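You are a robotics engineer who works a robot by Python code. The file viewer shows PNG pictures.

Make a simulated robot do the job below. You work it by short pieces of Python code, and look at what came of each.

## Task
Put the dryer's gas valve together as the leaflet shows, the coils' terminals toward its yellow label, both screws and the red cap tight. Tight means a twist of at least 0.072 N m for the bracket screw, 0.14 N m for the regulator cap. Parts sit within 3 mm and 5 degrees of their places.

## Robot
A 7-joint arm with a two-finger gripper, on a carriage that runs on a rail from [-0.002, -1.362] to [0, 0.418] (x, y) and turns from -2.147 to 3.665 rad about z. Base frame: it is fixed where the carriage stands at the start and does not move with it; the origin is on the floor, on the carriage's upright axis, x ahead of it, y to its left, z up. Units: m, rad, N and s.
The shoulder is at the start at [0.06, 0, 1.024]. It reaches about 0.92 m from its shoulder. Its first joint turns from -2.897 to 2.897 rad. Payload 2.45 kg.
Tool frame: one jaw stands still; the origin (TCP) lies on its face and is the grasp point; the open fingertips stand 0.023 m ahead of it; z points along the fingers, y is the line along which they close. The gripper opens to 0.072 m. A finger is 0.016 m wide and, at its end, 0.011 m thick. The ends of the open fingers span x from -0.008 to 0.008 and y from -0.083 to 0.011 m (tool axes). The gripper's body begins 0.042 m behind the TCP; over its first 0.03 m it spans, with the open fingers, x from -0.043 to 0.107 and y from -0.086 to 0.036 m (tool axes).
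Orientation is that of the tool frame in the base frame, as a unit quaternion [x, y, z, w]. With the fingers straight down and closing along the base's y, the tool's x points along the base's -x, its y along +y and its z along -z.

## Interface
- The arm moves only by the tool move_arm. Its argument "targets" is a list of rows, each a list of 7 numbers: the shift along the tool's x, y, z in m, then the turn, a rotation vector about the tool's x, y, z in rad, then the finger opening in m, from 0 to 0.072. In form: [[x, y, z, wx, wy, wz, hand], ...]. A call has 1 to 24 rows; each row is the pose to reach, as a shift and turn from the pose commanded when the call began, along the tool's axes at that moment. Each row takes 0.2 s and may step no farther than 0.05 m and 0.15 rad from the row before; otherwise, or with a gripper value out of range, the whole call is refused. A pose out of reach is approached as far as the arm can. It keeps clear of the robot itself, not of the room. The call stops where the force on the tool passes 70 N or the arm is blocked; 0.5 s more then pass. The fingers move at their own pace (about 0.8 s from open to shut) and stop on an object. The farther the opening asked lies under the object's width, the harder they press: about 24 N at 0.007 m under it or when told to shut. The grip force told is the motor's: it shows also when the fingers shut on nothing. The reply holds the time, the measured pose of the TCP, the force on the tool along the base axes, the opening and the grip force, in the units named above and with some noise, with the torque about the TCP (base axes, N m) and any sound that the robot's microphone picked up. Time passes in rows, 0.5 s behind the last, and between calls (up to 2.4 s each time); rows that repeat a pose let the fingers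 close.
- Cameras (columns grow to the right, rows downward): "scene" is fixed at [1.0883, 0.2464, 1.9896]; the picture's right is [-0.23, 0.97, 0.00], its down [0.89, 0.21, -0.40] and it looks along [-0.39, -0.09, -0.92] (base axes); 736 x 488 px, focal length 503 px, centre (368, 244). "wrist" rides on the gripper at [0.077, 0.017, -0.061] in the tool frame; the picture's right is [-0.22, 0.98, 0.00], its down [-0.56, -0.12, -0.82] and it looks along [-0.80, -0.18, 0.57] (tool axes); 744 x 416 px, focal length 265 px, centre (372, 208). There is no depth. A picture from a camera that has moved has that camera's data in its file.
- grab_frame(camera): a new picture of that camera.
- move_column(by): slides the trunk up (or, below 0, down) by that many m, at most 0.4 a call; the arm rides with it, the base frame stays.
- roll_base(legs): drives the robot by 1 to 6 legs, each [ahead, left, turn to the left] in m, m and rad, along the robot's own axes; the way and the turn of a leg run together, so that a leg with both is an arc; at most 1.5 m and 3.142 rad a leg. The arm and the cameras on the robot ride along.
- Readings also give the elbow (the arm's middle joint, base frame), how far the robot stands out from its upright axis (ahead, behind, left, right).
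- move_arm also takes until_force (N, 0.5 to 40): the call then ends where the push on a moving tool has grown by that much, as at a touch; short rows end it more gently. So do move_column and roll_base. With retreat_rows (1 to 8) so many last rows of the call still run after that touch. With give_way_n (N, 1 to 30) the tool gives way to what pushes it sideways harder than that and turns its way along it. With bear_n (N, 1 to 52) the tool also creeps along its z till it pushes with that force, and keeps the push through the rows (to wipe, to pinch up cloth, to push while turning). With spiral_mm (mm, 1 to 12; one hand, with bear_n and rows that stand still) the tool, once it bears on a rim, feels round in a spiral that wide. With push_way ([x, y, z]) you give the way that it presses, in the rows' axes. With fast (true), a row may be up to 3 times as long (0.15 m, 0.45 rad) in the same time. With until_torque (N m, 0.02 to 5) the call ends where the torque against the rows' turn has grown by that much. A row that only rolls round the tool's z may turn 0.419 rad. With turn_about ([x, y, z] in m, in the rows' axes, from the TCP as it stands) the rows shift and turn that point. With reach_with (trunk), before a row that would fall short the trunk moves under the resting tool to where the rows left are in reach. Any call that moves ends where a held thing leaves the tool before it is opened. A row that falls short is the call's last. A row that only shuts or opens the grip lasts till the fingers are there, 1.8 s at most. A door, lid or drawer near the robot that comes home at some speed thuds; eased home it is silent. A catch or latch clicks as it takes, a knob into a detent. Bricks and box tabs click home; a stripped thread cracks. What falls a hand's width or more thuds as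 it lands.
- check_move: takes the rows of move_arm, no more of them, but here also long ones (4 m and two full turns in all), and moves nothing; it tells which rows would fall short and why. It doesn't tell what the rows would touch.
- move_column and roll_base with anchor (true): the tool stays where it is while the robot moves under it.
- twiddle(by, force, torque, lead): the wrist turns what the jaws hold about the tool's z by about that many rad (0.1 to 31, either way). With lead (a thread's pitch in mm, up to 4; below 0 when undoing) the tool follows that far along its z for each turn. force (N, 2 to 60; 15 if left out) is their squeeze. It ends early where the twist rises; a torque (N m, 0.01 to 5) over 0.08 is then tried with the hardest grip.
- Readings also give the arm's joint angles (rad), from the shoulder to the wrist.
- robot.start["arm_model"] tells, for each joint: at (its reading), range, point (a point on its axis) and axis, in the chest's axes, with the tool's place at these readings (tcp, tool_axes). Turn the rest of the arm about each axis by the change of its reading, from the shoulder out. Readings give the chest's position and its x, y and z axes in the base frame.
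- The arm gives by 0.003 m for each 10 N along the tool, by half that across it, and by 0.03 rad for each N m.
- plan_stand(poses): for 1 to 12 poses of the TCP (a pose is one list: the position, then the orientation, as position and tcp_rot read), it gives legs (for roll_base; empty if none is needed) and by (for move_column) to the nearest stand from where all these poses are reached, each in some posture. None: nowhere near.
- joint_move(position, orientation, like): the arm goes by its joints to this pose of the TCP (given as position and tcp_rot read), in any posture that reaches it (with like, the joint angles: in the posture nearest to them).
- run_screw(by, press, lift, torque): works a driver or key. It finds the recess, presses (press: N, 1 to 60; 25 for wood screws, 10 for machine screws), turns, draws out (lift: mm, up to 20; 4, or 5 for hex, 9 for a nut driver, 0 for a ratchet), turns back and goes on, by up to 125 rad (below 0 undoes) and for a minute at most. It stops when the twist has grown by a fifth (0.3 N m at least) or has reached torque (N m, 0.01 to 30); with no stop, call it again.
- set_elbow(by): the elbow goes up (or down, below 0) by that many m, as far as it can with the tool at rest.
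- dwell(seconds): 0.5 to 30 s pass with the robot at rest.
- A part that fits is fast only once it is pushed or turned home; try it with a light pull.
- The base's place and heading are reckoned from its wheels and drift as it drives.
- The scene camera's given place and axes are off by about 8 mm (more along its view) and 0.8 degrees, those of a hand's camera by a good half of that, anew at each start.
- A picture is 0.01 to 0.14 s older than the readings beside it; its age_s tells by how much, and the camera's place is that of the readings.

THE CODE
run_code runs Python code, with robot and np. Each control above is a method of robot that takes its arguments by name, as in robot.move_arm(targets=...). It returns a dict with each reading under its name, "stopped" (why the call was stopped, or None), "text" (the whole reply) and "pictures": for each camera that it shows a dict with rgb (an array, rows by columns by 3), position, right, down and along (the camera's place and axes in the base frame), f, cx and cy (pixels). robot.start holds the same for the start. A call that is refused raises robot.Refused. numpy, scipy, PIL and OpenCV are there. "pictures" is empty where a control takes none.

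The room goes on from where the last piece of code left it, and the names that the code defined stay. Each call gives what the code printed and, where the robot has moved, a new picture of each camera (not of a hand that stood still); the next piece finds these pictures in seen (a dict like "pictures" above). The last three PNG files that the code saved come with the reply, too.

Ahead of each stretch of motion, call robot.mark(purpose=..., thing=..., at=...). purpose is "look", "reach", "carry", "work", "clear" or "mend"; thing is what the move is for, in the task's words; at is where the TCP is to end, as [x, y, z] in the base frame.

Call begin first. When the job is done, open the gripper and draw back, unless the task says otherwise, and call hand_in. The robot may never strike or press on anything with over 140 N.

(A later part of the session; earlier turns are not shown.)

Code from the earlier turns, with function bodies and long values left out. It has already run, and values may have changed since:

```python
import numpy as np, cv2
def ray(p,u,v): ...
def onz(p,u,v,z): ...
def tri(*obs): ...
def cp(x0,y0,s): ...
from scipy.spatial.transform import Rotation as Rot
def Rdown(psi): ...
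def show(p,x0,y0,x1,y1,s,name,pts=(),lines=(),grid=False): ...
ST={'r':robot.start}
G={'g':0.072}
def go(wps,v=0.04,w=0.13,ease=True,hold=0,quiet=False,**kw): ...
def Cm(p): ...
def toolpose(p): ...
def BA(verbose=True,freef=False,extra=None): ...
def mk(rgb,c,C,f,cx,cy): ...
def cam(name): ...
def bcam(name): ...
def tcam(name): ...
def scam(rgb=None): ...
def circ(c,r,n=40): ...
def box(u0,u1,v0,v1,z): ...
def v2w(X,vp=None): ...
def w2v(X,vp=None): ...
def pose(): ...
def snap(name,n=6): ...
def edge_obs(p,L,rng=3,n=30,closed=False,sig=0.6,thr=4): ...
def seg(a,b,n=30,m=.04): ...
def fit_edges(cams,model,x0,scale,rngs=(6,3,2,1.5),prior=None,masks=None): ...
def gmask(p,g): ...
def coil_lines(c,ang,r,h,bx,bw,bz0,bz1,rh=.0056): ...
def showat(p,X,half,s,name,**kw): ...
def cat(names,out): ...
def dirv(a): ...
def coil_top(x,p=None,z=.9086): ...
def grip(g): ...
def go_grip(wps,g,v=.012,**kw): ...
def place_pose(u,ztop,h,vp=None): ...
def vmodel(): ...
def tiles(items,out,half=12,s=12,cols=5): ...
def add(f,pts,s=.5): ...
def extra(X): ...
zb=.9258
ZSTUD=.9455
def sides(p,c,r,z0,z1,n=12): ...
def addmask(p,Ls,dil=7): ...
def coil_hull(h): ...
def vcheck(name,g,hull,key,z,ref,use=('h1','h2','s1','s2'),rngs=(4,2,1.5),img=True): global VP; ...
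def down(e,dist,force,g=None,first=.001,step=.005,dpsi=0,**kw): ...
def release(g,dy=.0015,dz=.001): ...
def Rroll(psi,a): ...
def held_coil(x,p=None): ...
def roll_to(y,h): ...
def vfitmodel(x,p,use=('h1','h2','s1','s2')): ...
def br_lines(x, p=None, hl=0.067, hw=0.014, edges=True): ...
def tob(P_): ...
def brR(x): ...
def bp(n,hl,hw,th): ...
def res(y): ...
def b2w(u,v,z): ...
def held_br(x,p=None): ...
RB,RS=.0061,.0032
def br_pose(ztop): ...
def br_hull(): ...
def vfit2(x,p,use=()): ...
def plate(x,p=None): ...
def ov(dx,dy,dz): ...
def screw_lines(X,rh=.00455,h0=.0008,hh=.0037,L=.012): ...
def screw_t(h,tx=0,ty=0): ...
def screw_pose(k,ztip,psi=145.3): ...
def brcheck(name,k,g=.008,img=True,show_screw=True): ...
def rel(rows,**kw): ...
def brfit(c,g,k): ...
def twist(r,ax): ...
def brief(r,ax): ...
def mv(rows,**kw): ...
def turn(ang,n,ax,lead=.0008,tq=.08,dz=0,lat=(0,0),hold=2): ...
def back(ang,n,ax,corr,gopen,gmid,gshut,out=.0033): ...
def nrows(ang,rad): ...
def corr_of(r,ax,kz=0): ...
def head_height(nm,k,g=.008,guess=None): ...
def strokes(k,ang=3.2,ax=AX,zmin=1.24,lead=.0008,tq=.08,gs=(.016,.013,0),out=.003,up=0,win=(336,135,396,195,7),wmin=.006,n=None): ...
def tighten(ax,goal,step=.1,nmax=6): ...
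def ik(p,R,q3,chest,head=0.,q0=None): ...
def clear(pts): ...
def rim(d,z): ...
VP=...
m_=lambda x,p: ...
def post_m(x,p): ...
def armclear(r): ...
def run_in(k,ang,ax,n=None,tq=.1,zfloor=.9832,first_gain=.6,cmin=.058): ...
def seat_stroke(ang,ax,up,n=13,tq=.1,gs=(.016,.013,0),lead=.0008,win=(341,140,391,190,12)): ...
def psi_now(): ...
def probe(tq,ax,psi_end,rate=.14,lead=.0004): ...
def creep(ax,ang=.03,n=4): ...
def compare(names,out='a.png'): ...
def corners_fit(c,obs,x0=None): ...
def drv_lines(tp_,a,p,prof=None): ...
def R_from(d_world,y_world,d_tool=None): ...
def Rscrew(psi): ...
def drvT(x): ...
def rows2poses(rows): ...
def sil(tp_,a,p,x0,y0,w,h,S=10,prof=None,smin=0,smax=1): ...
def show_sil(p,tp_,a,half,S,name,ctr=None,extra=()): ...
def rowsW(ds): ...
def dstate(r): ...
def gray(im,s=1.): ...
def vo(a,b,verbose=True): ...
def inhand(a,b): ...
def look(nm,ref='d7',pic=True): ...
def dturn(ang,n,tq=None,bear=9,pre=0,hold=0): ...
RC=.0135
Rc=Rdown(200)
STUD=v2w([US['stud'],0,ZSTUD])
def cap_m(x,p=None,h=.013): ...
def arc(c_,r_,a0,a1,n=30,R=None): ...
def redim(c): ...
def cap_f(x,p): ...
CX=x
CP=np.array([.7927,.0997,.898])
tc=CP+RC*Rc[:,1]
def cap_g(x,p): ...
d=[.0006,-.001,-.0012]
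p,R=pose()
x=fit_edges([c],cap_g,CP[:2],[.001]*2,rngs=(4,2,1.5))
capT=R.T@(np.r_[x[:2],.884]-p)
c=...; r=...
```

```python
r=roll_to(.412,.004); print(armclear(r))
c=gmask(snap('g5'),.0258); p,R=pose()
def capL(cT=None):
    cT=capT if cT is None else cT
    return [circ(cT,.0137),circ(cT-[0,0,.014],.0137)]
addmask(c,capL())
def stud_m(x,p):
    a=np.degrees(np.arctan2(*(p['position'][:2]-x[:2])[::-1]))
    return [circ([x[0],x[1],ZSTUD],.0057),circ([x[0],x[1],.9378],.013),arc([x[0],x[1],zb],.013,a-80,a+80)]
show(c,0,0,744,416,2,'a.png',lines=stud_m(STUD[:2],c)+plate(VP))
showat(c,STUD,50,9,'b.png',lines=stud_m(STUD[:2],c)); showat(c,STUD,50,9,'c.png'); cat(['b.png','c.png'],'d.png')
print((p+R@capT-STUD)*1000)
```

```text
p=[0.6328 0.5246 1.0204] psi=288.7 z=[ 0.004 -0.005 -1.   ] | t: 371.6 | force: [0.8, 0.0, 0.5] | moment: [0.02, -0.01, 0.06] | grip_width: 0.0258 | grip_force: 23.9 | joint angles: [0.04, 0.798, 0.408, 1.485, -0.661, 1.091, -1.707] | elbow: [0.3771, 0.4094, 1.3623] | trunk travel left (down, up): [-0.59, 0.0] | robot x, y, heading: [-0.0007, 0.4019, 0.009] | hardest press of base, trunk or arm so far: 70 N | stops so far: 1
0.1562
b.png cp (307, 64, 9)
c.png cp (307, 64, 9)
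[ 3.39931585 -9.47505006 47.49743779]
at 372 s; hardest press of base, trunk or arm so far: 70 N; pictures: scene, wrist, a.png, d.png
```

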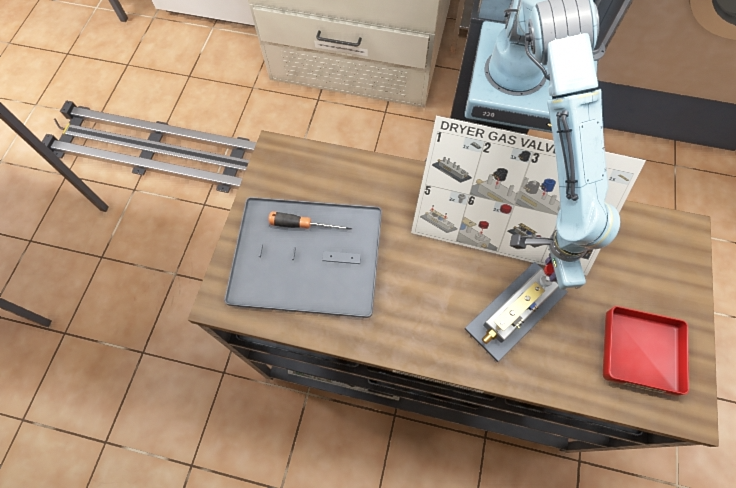

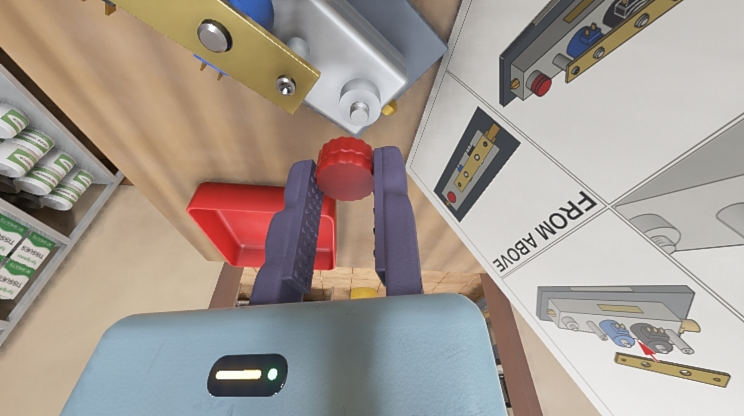

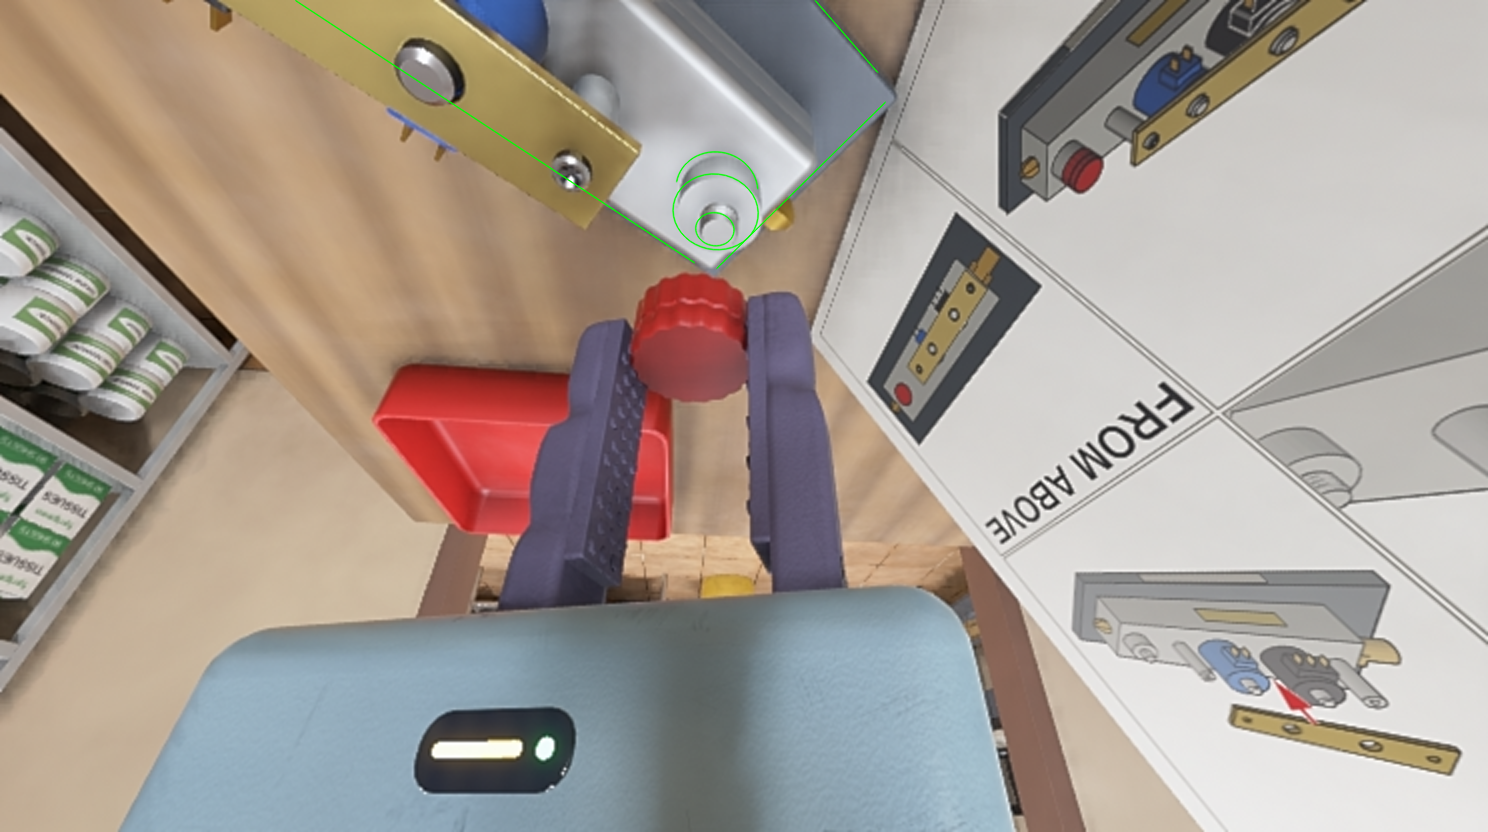

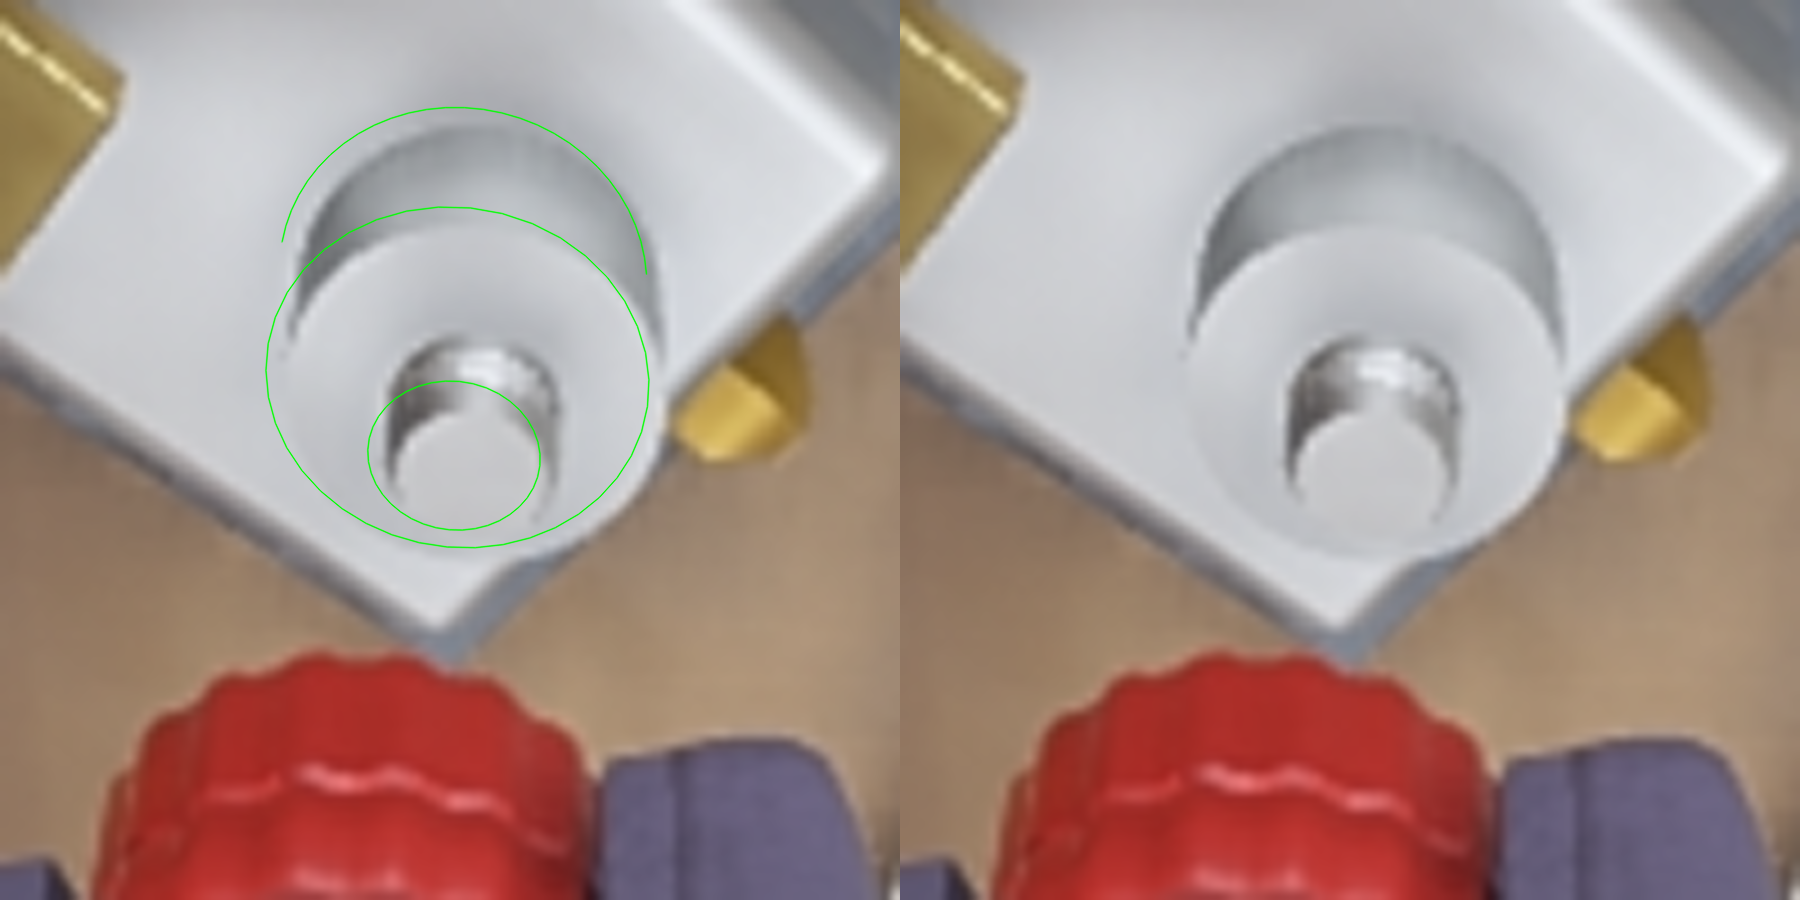

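```python
def stud_m(x,p,rb=None):
    a=np.degrees(np.arctan2(*(p['position'][:2]-x[:2])[::-1])); rb=x[2] if len(x)>2 else RB
    return [arc([x[0],x[1],.9378],rb,a-100,a+100,60),arc([x[0],x[1],zb],rb,a-80,a+80,50),arc([x[0],x[1],.9378],rb,a+205,a+255,12)]
x=fit_edges([c],stud_m,[STUD[0]-.0013,STUD[1]+.001,.0128],[.001]*3,rngs=(3,2,1.5)); RB=x[2]; SX=np.r_[x[:2],ZSTUD]
showat(c,STUD,50,9,'b.png',lines=stud_m(x,c)+[circ(SX,.0052),circ(SX-[0,0,.0077],.006)])
Rp=Rdown(288); tp_=SX-Rp@capT
r=go([(tp_+[0,0,.018],Rp,.015),(tp_+[0,0,.004],Rp,.015,.005)],v=.012); print(armclear(r))
def lookcap(nm,fitcap=False):
    c=gmask(snap(nm),ST['r']['grip_width']); addmask(c,capL(),3); p,R=pose()
    x=fit_edges([c],stud_m,SX[:2],[.001]*2,rngs=(4,2,1.5)); e=R.T@(np.r_[x,ZSTUD]-p)-capT
    print('stud top rel. to cap bottom, tool axes mm',(e*1000).round(2),'tilt',np.degrees(R.T@[0,0,-1.])[:2].round(2))
    showat(c,np.r_[x,ZSTUD],56,8,'c.png',lines=stud_m(x,c)+[L@R.T+p for L in capL()]); return e
e=lookcap('g6'); cat(['b.png','c.png'],'d.png')
```

```text
fit [0.64057, 0.53898, 0.01301] n 116 inl 114 med 0.1 sd [4e-05, 6e-05, 4e-05]
b.png cp (307, 64, 9)
p=[0.6282 0.5352 0.9765] psi=288.1 z=[ 0.004 -0.005 -1.   ] | t: 373.1 | force: [-0.4, 0.5, -0.2] | moment: [-0.03, -0.04, -0.02] | grip_width: 0.0258 | grip_force: 23.8 | joint angles: [0.01, 0.853, 0.387, 1.52, -0.66, 0.988, -1.62] | elbow: [0.3902, 0.4186, 1.3478] | joints allow a turn about the tool's z of: [6.283, -1.571] | trunk travel left (down, up): [-0.59, 0.0] | robot x, y, heading: [0.0027, 0.402, 0.009] | hardest press of base, trunk or arm so far: 70 N | stops so far: 1
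0.133
fit [0.64074, 0.53813] n 95 inl 90 med 0.12 sd [4e-05, 4e-05]
stud top rel. to cap bottom, tool axes mm [ 1.8  -0.03  3.95] tilt [-0.32  0.08]
c.png cp (291, 94, 8)
at 373 s; hardest press of base, trunk or arm so far: 70 N; pictures: scene, wrist, d.png
```

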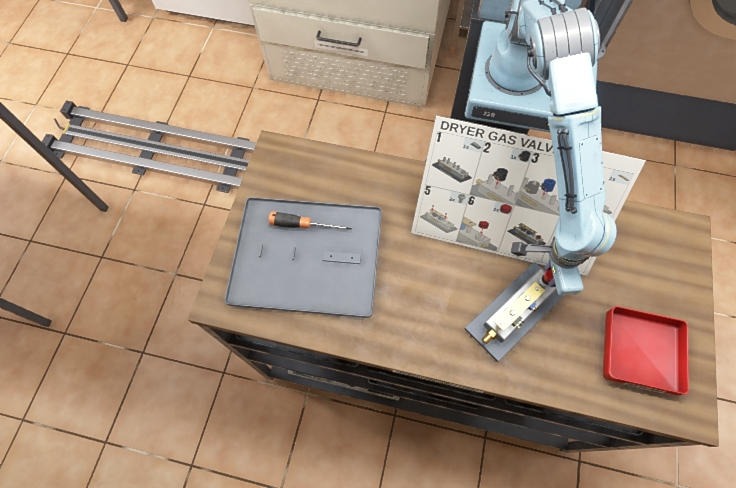

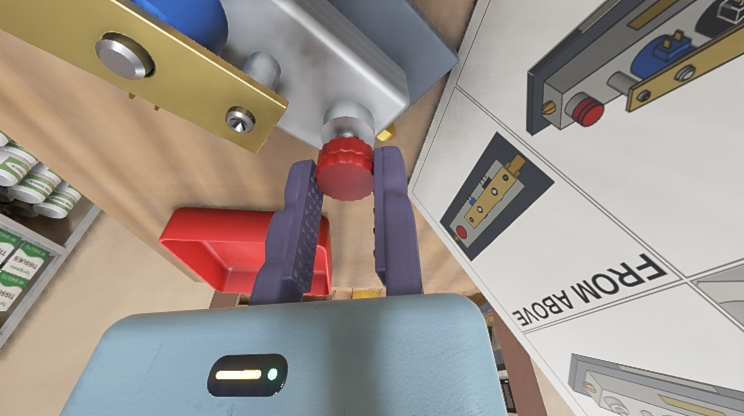

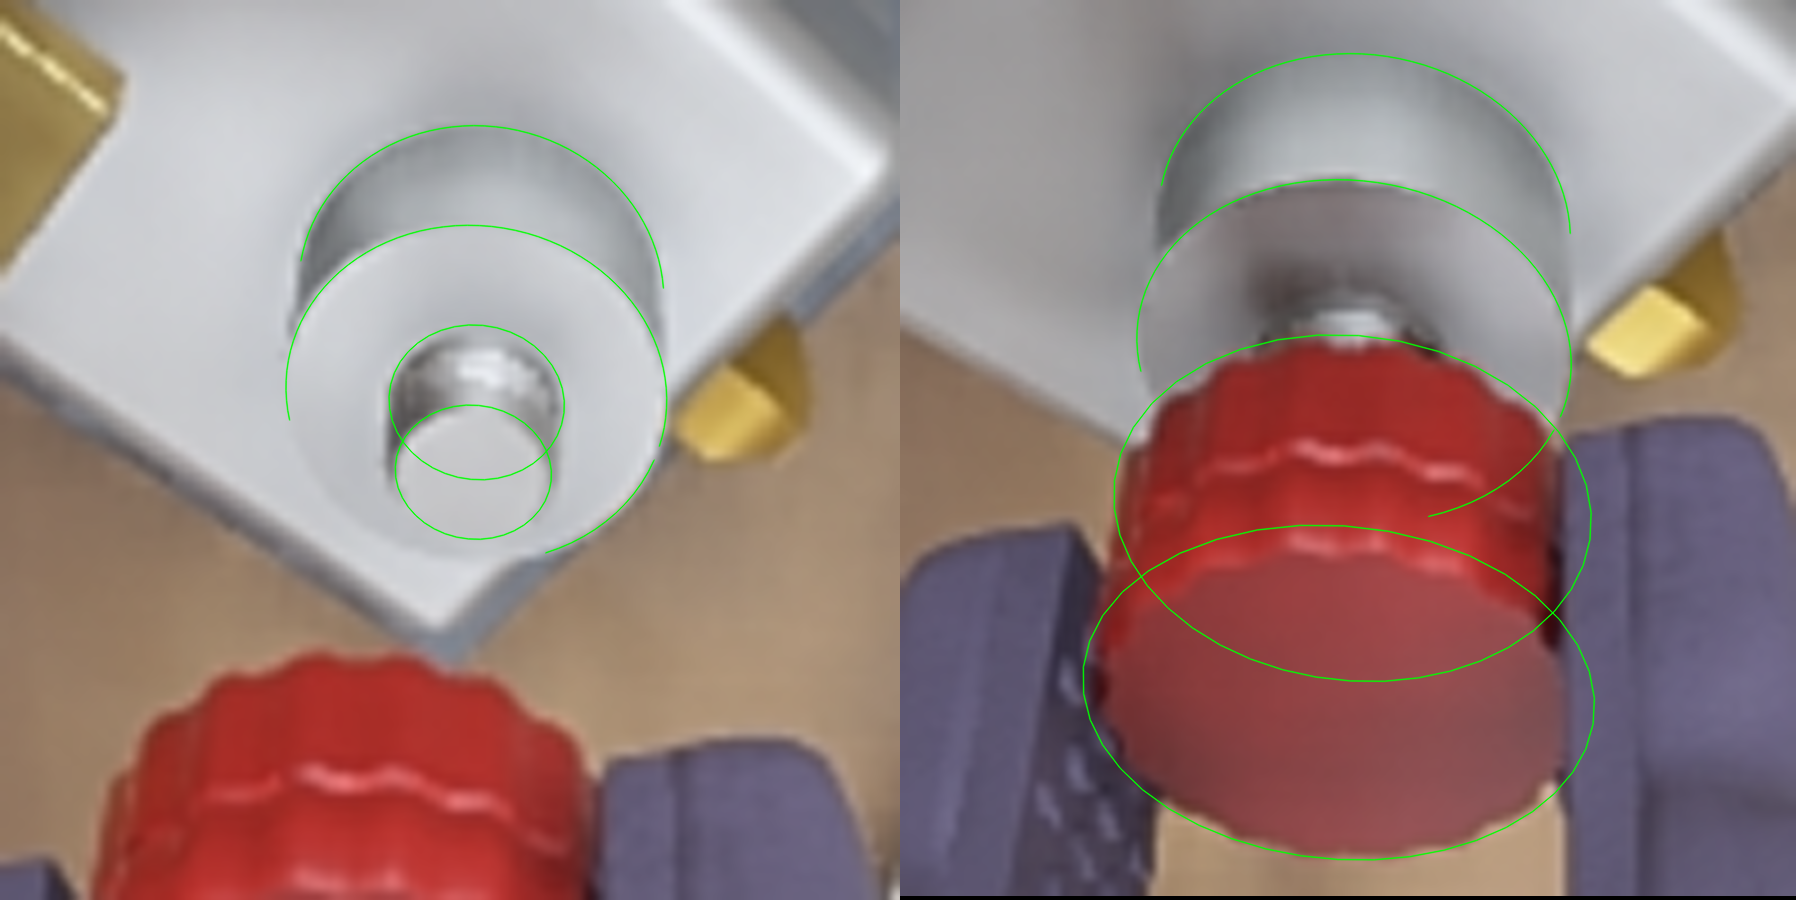

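```python
r=down([.0015,0],.012,4,first=.001,step=.0015); brief(r,capT)
e=lookcap('g7')
```

```text
p=[0.6287 0.5337 0.9708] psi=288.1 z=[ 0.003 -0.002 -1.   ] | t: 374.9 | force: [1.8, 2.7, -0.1] | moment: [-0.01, 0.05, -0.02] | grip_width: 0.0258 | grip_force: 23.3 | joint angles: [0.014, 0.864, 0.386, 1.524, -0.661, 0.97, -1.616] | elbow: [0.3923, 0.4122, 1.3427] | joints allow a turn about the tool's z of: [6.283, -1.571] | trunk travel left (down, up): [-0.59, 0.0] | robot x, y, heading: [0.0027, 0.4021, 0.009] | hardest press of base, trunk or arm so far: 70 N | stops so far: 1 | stopped in row 7: the force on the tool changed by as much as was asked; the commanded pose now lies on the row's line, as far along as the tool got
t=374.9 z=0.9708 psi=288.1 twist=-0.048 Ftool=[-2.  -2.6  0.1] g=0.0258,23.3 q3=0.386 elbow=1.3427 ["stopped in row 7: the force on the tool changed by as much as was asked; the commanded pose now lies on the row's line, as far along as the tool got"]
fit [0.64068, 0.53742] n 76 inl 69 med 0.19 sd [5e-05, 5e-05]
stud top rel. to cap bottom, tool axes mm [ 0.2   0.31 -2.99] tilt [-0.21  0.15]
c.png cp (291, 107, 8)
at 375 s; hardest press of base, trunk or arm so far: 70 N; pictures: scene, wrist, c.png
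```

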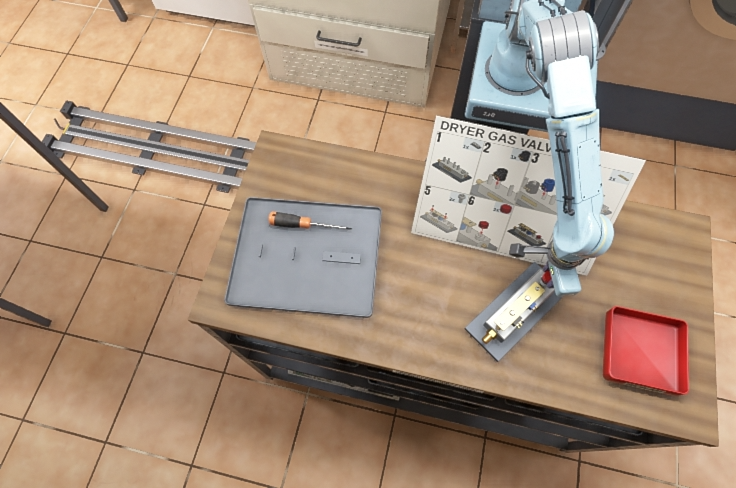

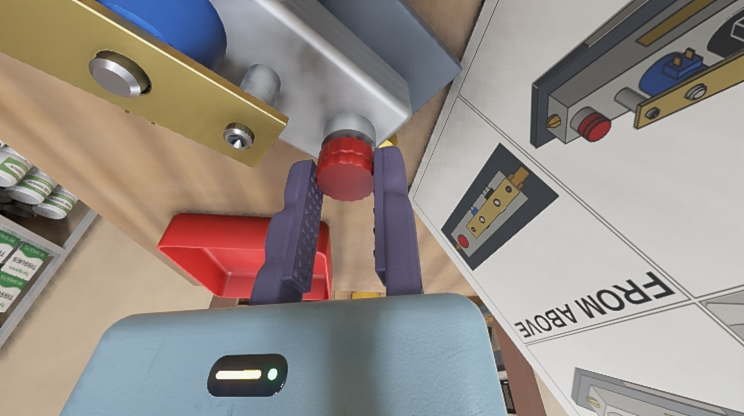

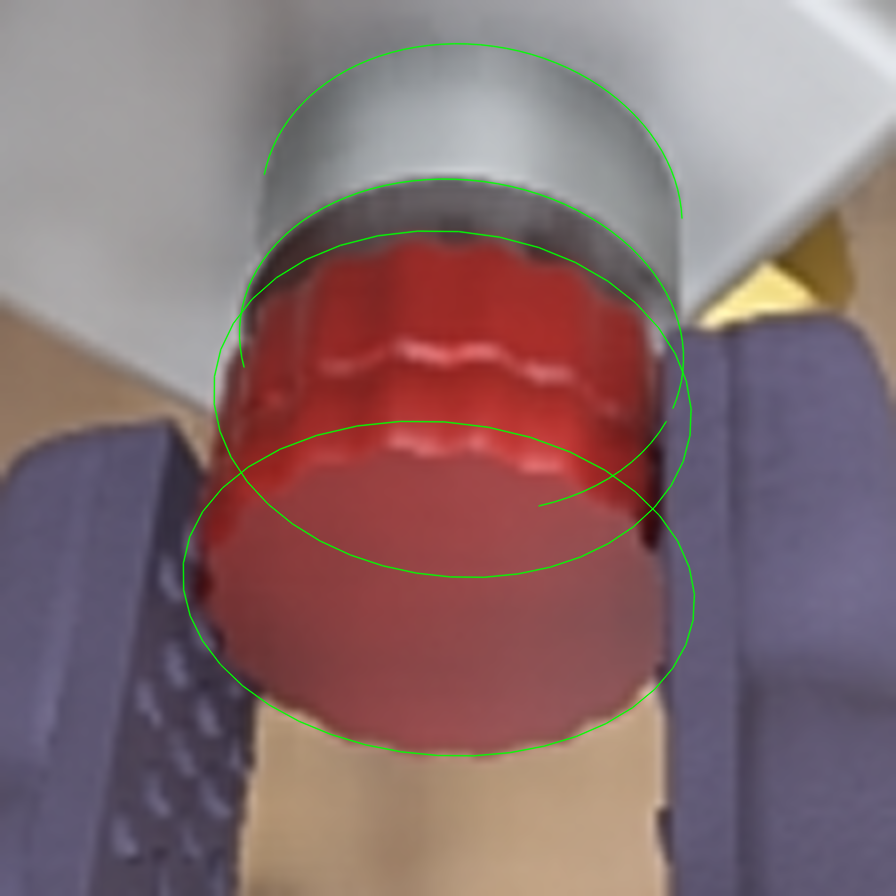

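```python
s=scam(); c5=cam('g5'); c4=cam('g4')
show(s,400,100,660,290,5,'a.png')
print('foot',onz(c5,410,166,.8805),onz(c5,446,73,.8805))
```

```text
foot [0.58082848 0.64225415 0.8805    ] [0.57577832 0.54028148 0.8805    ]
at 375 s; hardest press of base, trunk or arm so far: 70 N; pictures: a.png
```

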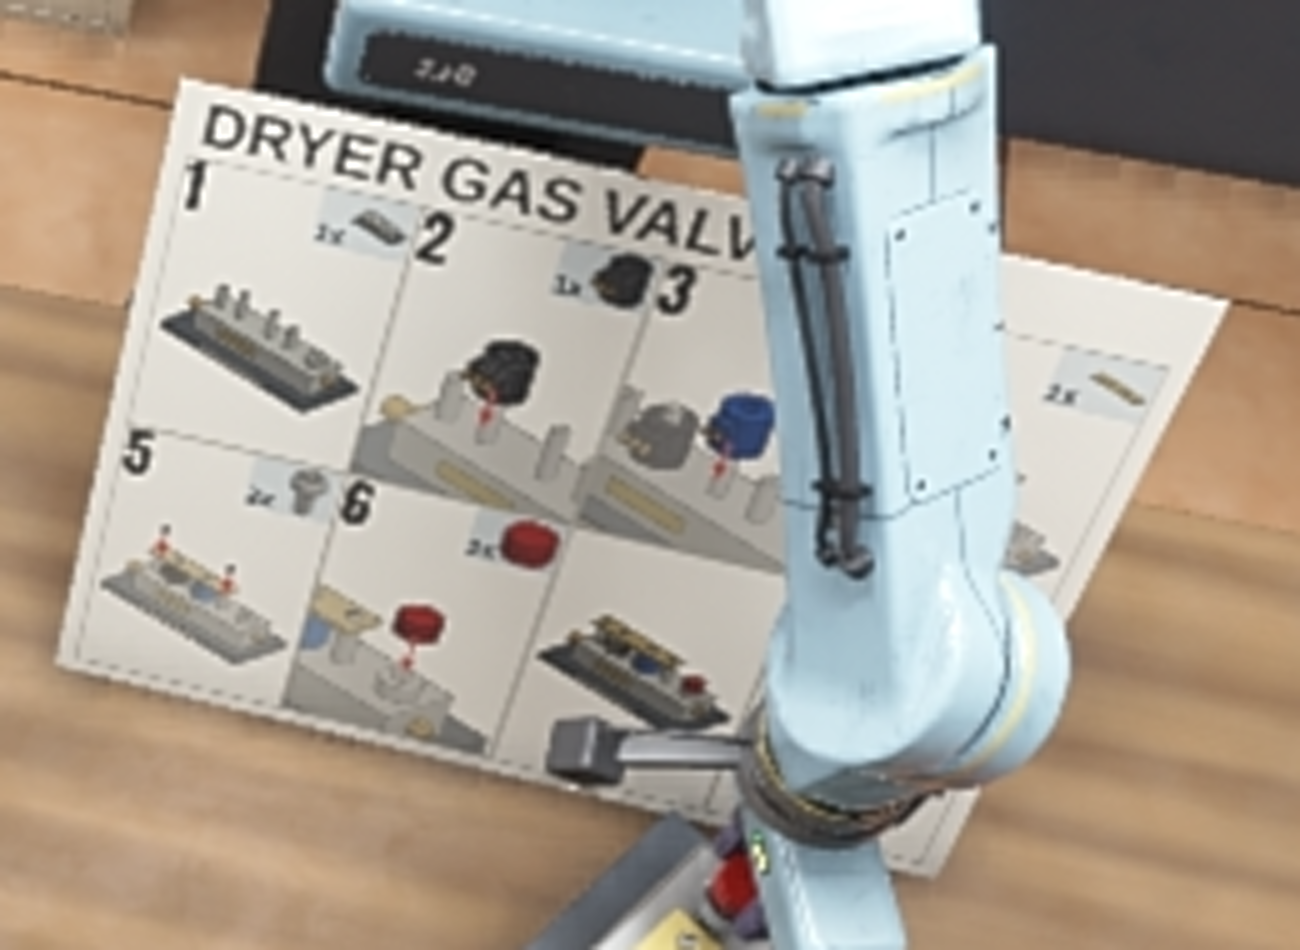

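```python
f_=cp(400,100,5)
F_,e_=tri((s,*f_(932,877)),(c5,410,166)); print(F_,e_)
o,d1=ray(s,*f_(340,472)); _,d2=ray(s,*f_(780,570)); n_=np.cross(d1,d2); o2,d=ray(c5,606.5,206); M_=o2+d*((o-o2)@n_)/(d@n_); print(M_)
ef=np.array([.04,1,0]); nl=np.cross(ef,M_-F_); nl/=np.linalg.norm(nl); print(nl)
B_=np.array([[x,y,z] for x in(-.043,.107) for y in(-.086,.036) for z in (-.042,-.072) if not (x>0 and y<0)]+[[.043,-.086,-.042]])
for psi in range(280,90,-20):
    Rr=Rdown(psi); t_=np.r_[SX[:2],.9378]-Rr@capT; print(psi,(((B_@Rr.T+t_)-F_)@nl).min().round(4),end='; ')
```

```text
[0.58243997 0.64395994 0.87704043] [array([ 0.5, -1. ]), array([-2.1, -1.3])]
[0.51333217 0.53700863 1.0033873 ]
[ 0.88915022 -0.03556601  0.45623123]
280 0.0638; 260 0.0586; 240 0.0318; 220 0.015; 200 0.0103; 180 0.0181; 160 0.0377; 140 0.0451; 120 0.0398; 100 0.0435;
at 375 s; hardest press of base, trunk or arm so far: 70 N; pictures: none, as the robot has not moved
```

```python
p,R=pose(); robot.mark(purpose='work',thing='red cap',at=[float(a) for a in p-[0,0,.004]])
AX=np.array([.0003,-.0130,0])
def cturn(psi_end,tq=.13,lat=(0,0),bear=3,rate=.148):
    ang=np.radians(psi_now()-psi_end); n=int(np.ceil(ang/rate))
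    rows=[[lat[0]*min(1,a*n/2),lat[1]*min(1,a*n/2),0,0,0,ang*a,G['g']] for a in np.arange(1,n+1)/n]
    r=mv(rows,turn_about=[float(a) for a in AX],until_torque=tq,bear_n=bear); brief(r,AX); print('clear',armclear(r)); return r
r=cturn(108,lat=(-.0003,-.0003))
e=lookcap('g8')
```

```text
t=381.4 z=0.9688 psi=108.0 twist=0.007 Ftool=[ 2.8  3.1 -2. ] g=0.0258,23.7 q3=-0.391 elbow=1.3247 []
clear 0.1221
fit [0.64039, 0.5384] n 71 inl 67 med 0.11 sd [7e-05, 4e-05]
stud top rel. to cap bottom, tool axes mm [ 0.35  0.42 -4.28] tilt [-0.13 -0.12]
c.png cp (291, 109, 8)
at 381 s; hardest press of base, trunk or arm so far: 70 N; pictures: scene, wrist, c.png
```

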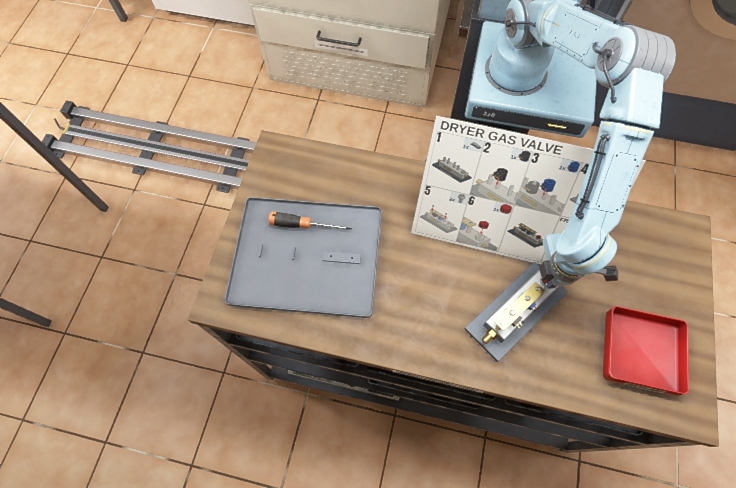

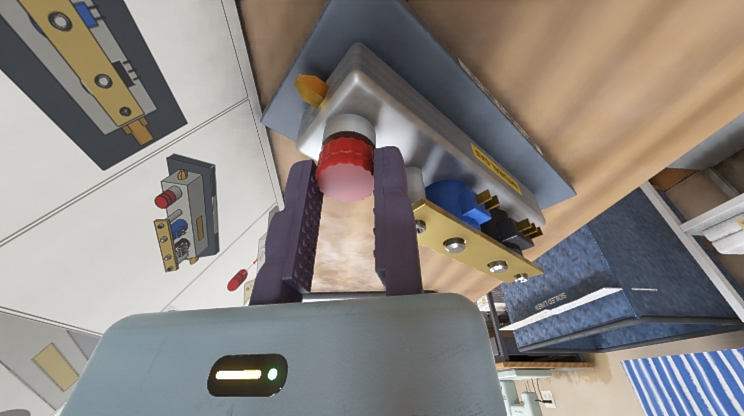

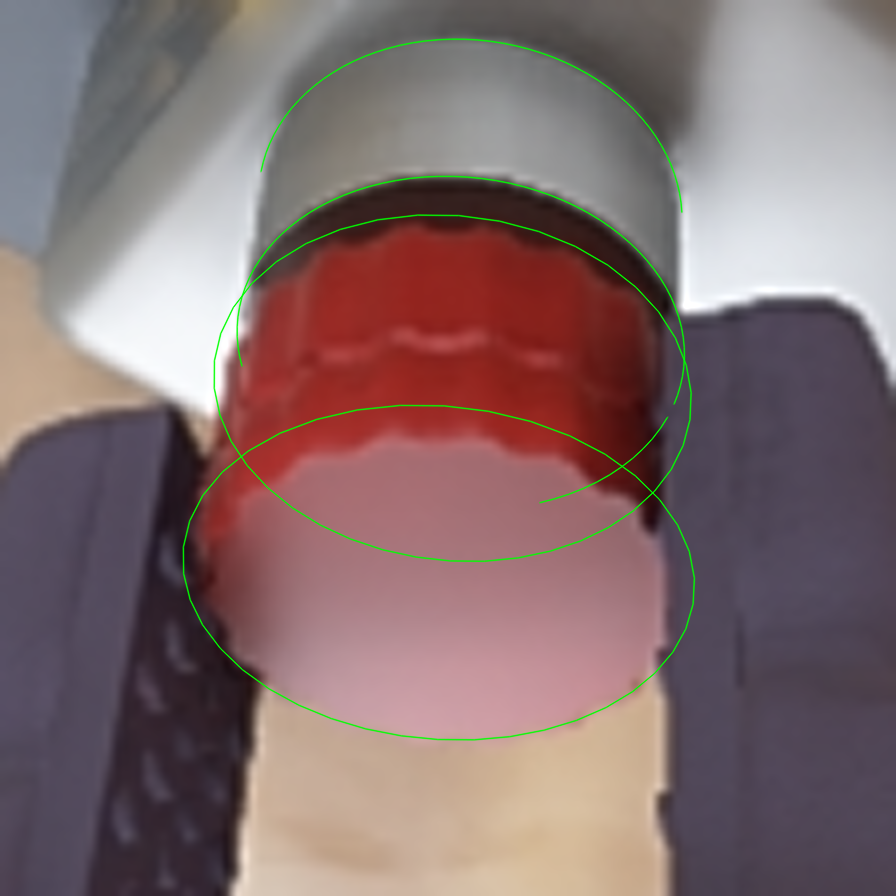

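```python
def cback(psi_to,corr,gopen=.0335,out=.0036,rate=.26):
    ang=np.radians(psi_to-psi_now()); n=int(np.ceil(ang/rate))+1; wt=np.ones(n); wt[0]=wt[-1]=.5; A=np.cumsum(wt)/wt.sum()
    c_=np.array(corr,float); tb_=AX-[0,out,0]; s0=c_+[0,out,0]; s1=s0+Rot.from_euler('z',-ang).apply([0,-out,0])
    rows=[[*c_,0,0,0,gopen],[*s0,0,0,0,gopen]]+[[*s0,0,0,-ang*a,gopen] for a in A]+[[*s0,0,0,-ang,gopen],[*s1,0,0,-ang,.030],[*s1,0,0,-ang,.015]]
    r=mv(rows,turn_about=[float(a) for a in tb_],fast=True); brief(r,AX); print('clear',armclear(r)); return r
r=cback(288,[.0005,.0005,-.0005])
e=lookcap('g9')
```

```text
t=386.2 z=0.9703 psi=287.8 twist=0.060 Ftool=[ 0.  -1.5  0. ] g=0.0258,24.1 q3=0.389 elbow=1.3403 []
clear 0.1293
fit [0.64085, 0.53875] n 63 inl 62 med 0.1 sd [6e-05, 4e-05]
stud top rel. to cap bottom, tool axes mm [-1.04  0.15 -3.28] tilt [-0.27  0.24]
c.png cp (292, 110, 8)
at 386 s; hardest press of base, trunk or arm so far: 70 N; pictures: scene, wrist, c.png
```

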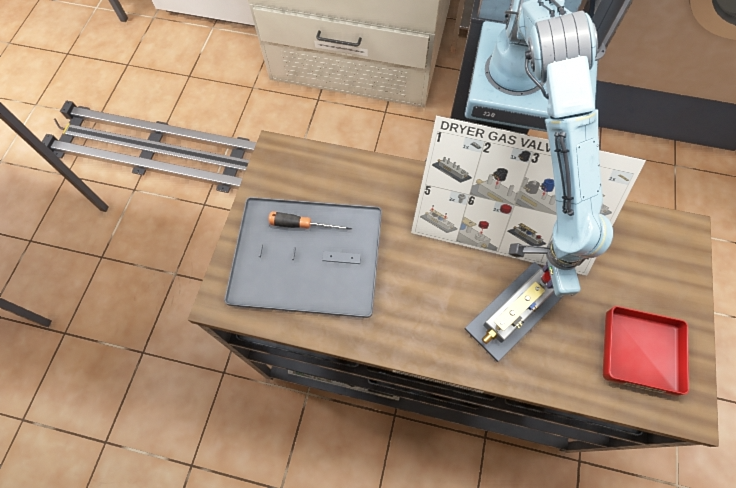

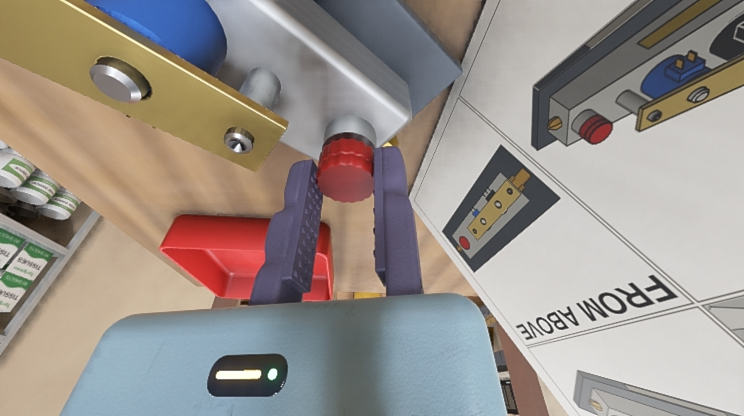

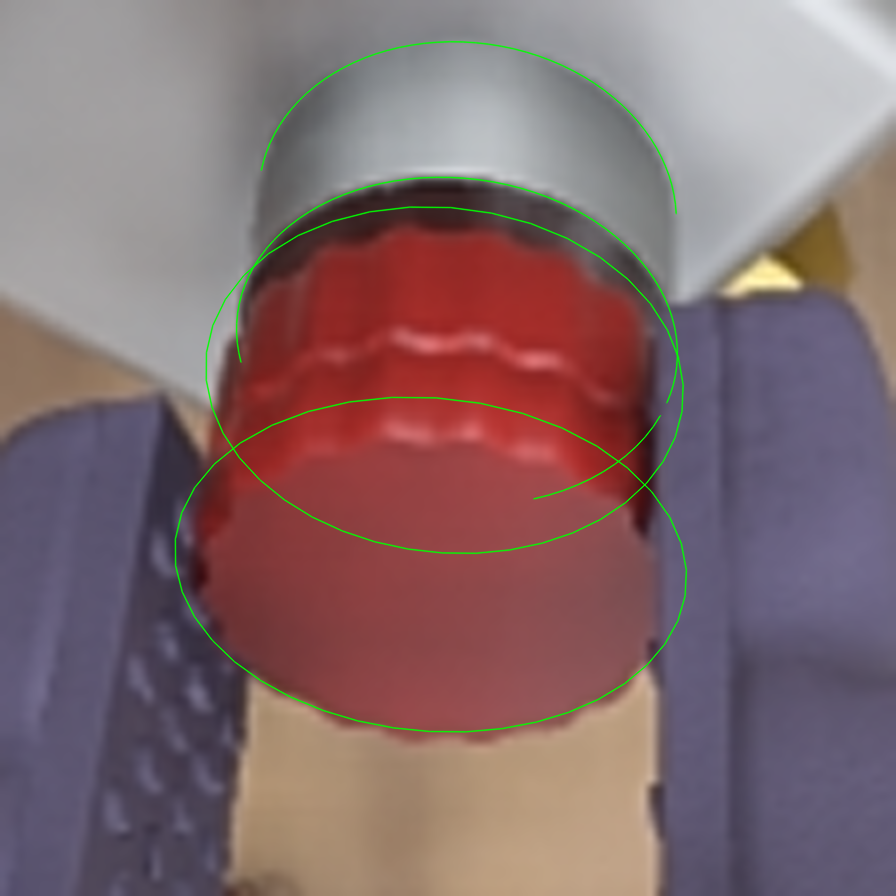

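```python
def stroke(k,e):
    global AX
    AX=np.array([capT[0]+e[0],-.0130,0])
    _,F=twist(ST['r'],AX)
    r=cturn(108,lat=np.clip(F[:2]*.00012,-.0005,.0005)); m,F=twist(r,AX); e=lookcap(f'k{k}a')
    import shutil; shutil.copy('c.png',f'k{k}.png')
    if r['stopped'] or np.hypot(*F[:2])>8 or m>.1 or 'crack' in r['text']: return None
    r=cback(288,[np.clip(F[0]*.0001,-.0005,.0005),np.clip(F[1]*.0001,-.0005,.0005),-.0003]); m,F=twist(r,AX)
    if r['stopped'] or np.hypot(*F[:2])>8: return None
    return lookcap(f'k{k}b')
ks=[]
for k in (1,2):
    e=stroke(k,e); ks.append(f'k{k}.png')
    if e is None: break
cat(ks,'d.png')
```

```text
t=391.1 z=0.9675 psi=108.1 twist=0.006 Ftool=[ 0.6  1.4 -2.2] g=0.0258,24.0 q3=-0.386 elbow=1.3239 []
clear 0.1217
fit [0.6409, 0.53851] n 54 inl 52 med 0.11 sd [8e-05, 5e-05]
stud top rel. to cap bottom, tool axes mm [-0.34  0.45 -5.23] tilt [-0.    0.17]
c.png cp (292, 112, 8)
t=395.5 z=0.9697 psi=288.1 twist=0.032 Ftool=[ 0.7 -3.5 -0.2] g=0.0258,23.9 q3=0.398 elbow=1.3397 []
clear 0.1292
fit [0.64011, 0.53998] n 70 inl 67 med 0.11 sd [5e-05, 4e-05]
stud top rel. to cap bottom, tool axes mm [-0.31  0.05 -3.56] tilt [-0.05  0.02]
c.png cp (291, 109, 8)
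t=401.5 z=0.9676 psi=107.8 twist=0.035 Ftool=[-1.2  1.3 -3.3] g=0.0258,24.2 q3=-0.38 elbow=1.3247 []
clear 0.1218
fit [0.64138, 0.53747] n 65 inl 62 med 0.12 sd [6e-05, 4e-05]
stud top rel. to cap bottom, tool axes mm [-0.14  0.29 -5.01] tilt [-0.06  0.17]
c.png cp (291, 111, 8)
t=406.7 z=0.9659 psi=288.1 twist=-0.010 Ftool=[0. 0. 0.] g=0.0258,23.9 q3=0.4 elbow=1.3403 []
clear 0.1283
fit [0.63993, 0.5389] n 46 inl 44 med 0.19 sd [7e-05, 7e-05]
stud top rel. to cap bottom, tool axes mm [-0.07  0.18 -5.59] tilt [-0.08 -0.16]
c.png cp (291, 112, 8)
at 407 s; hardest press of base, trunk or arm so far: 70 N; pictures: scene, wrist, c.png, d.png
```

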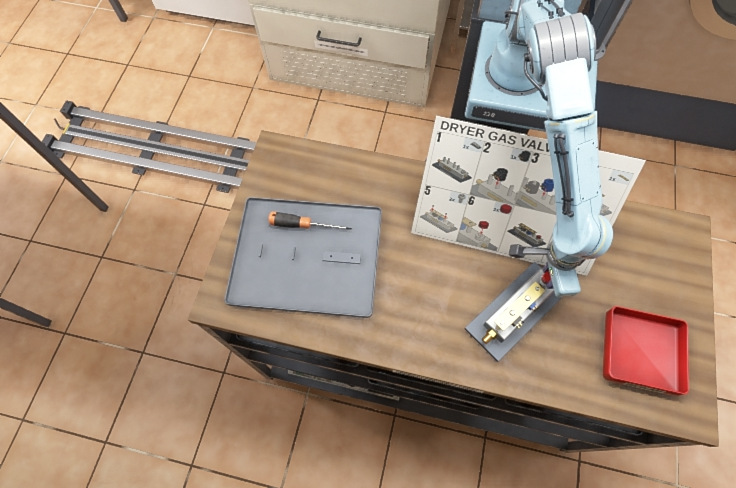

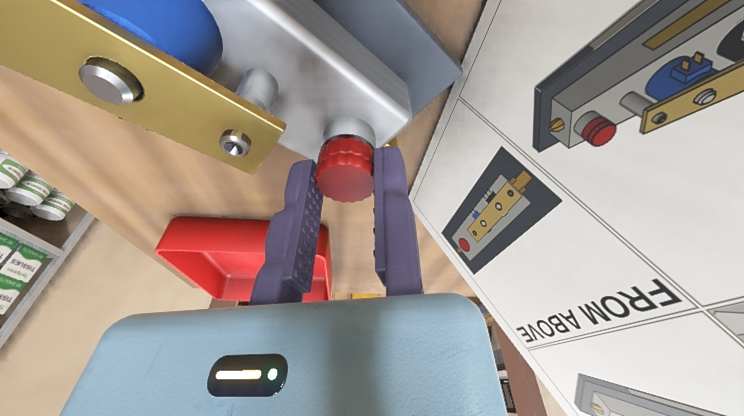

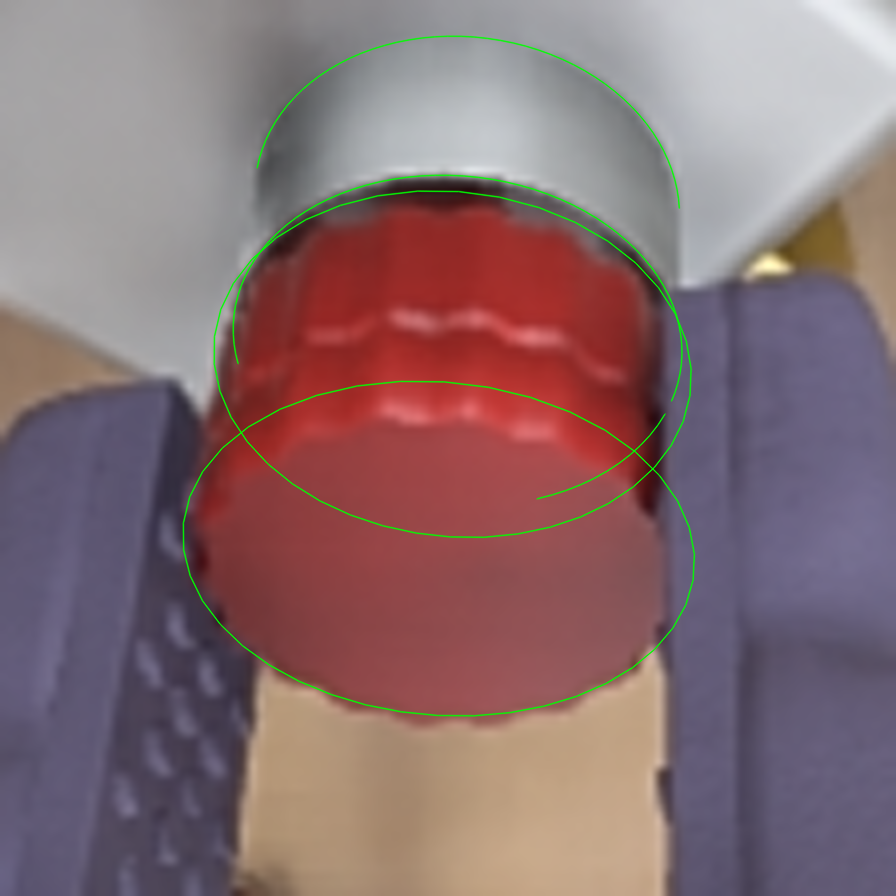

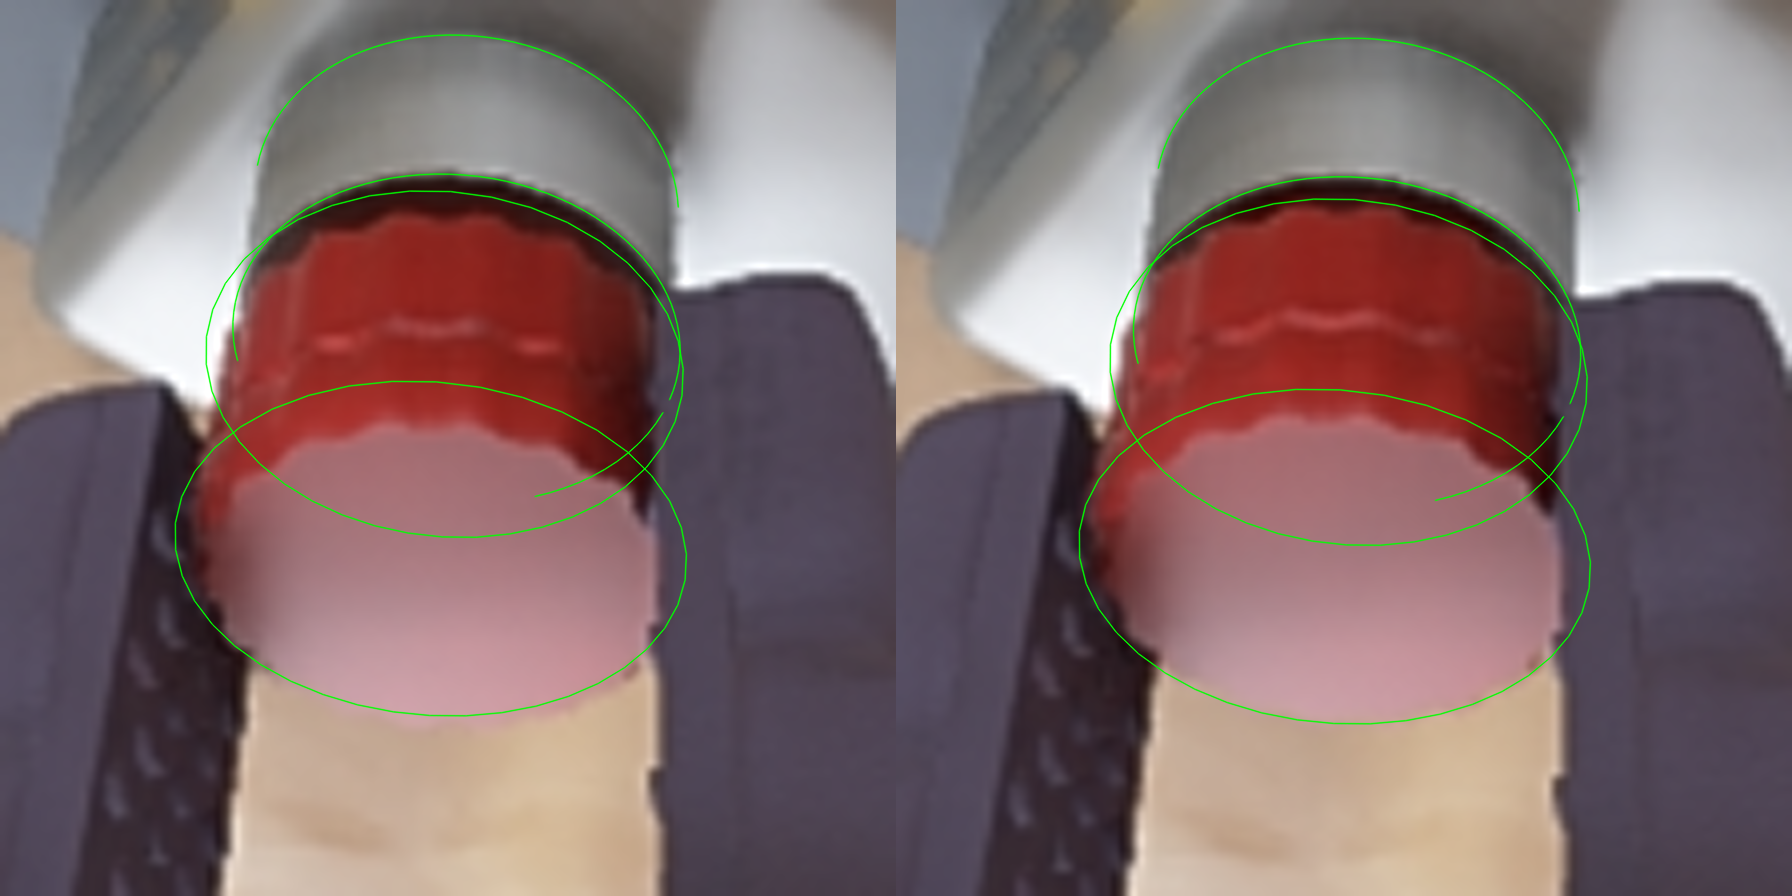

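```python
e=stroke(3,e)
```

```text
t=412.0 z=0.9654 psi=107.6 twist=0.033 Ftool=[ 0.3 -0.5 -3.2] g=0.0258,24.0 q3=-0.377 elbow=1.3218 []
clear 0.121
fit [0.64146, 0.53791] n 48 inl 45 med 0.1 sd [6e-05, 5e-05]
stud top rel. to cap bottom, tool axes mm [-0.07  0.2  -6.54] tilt [-0.11  0.11]
c.png cp (291, 113, 8)
t=416.3 z=0.9668 psi=288.6 twist=0.025 Ftool=[ 2.8 -2.2 -0.6] g=0.0258,23.7 q3=0.403 elbow=1.341 []
clear 0.128
fit [0.64072, 0.53871] n 35 inl 35 med 0.08 sd [5e-05, 6e-05]
stud top rel. to cap bottom, tool axes mm [-0.94  0.07 -6.69] tilt [-0.16 -0.07]
c.png cp (291, 115, 8)
at 416 s; hardest press of base, trunk or arm so far: 70 N; pictures: scene, wrist, k3.png, c.png
```

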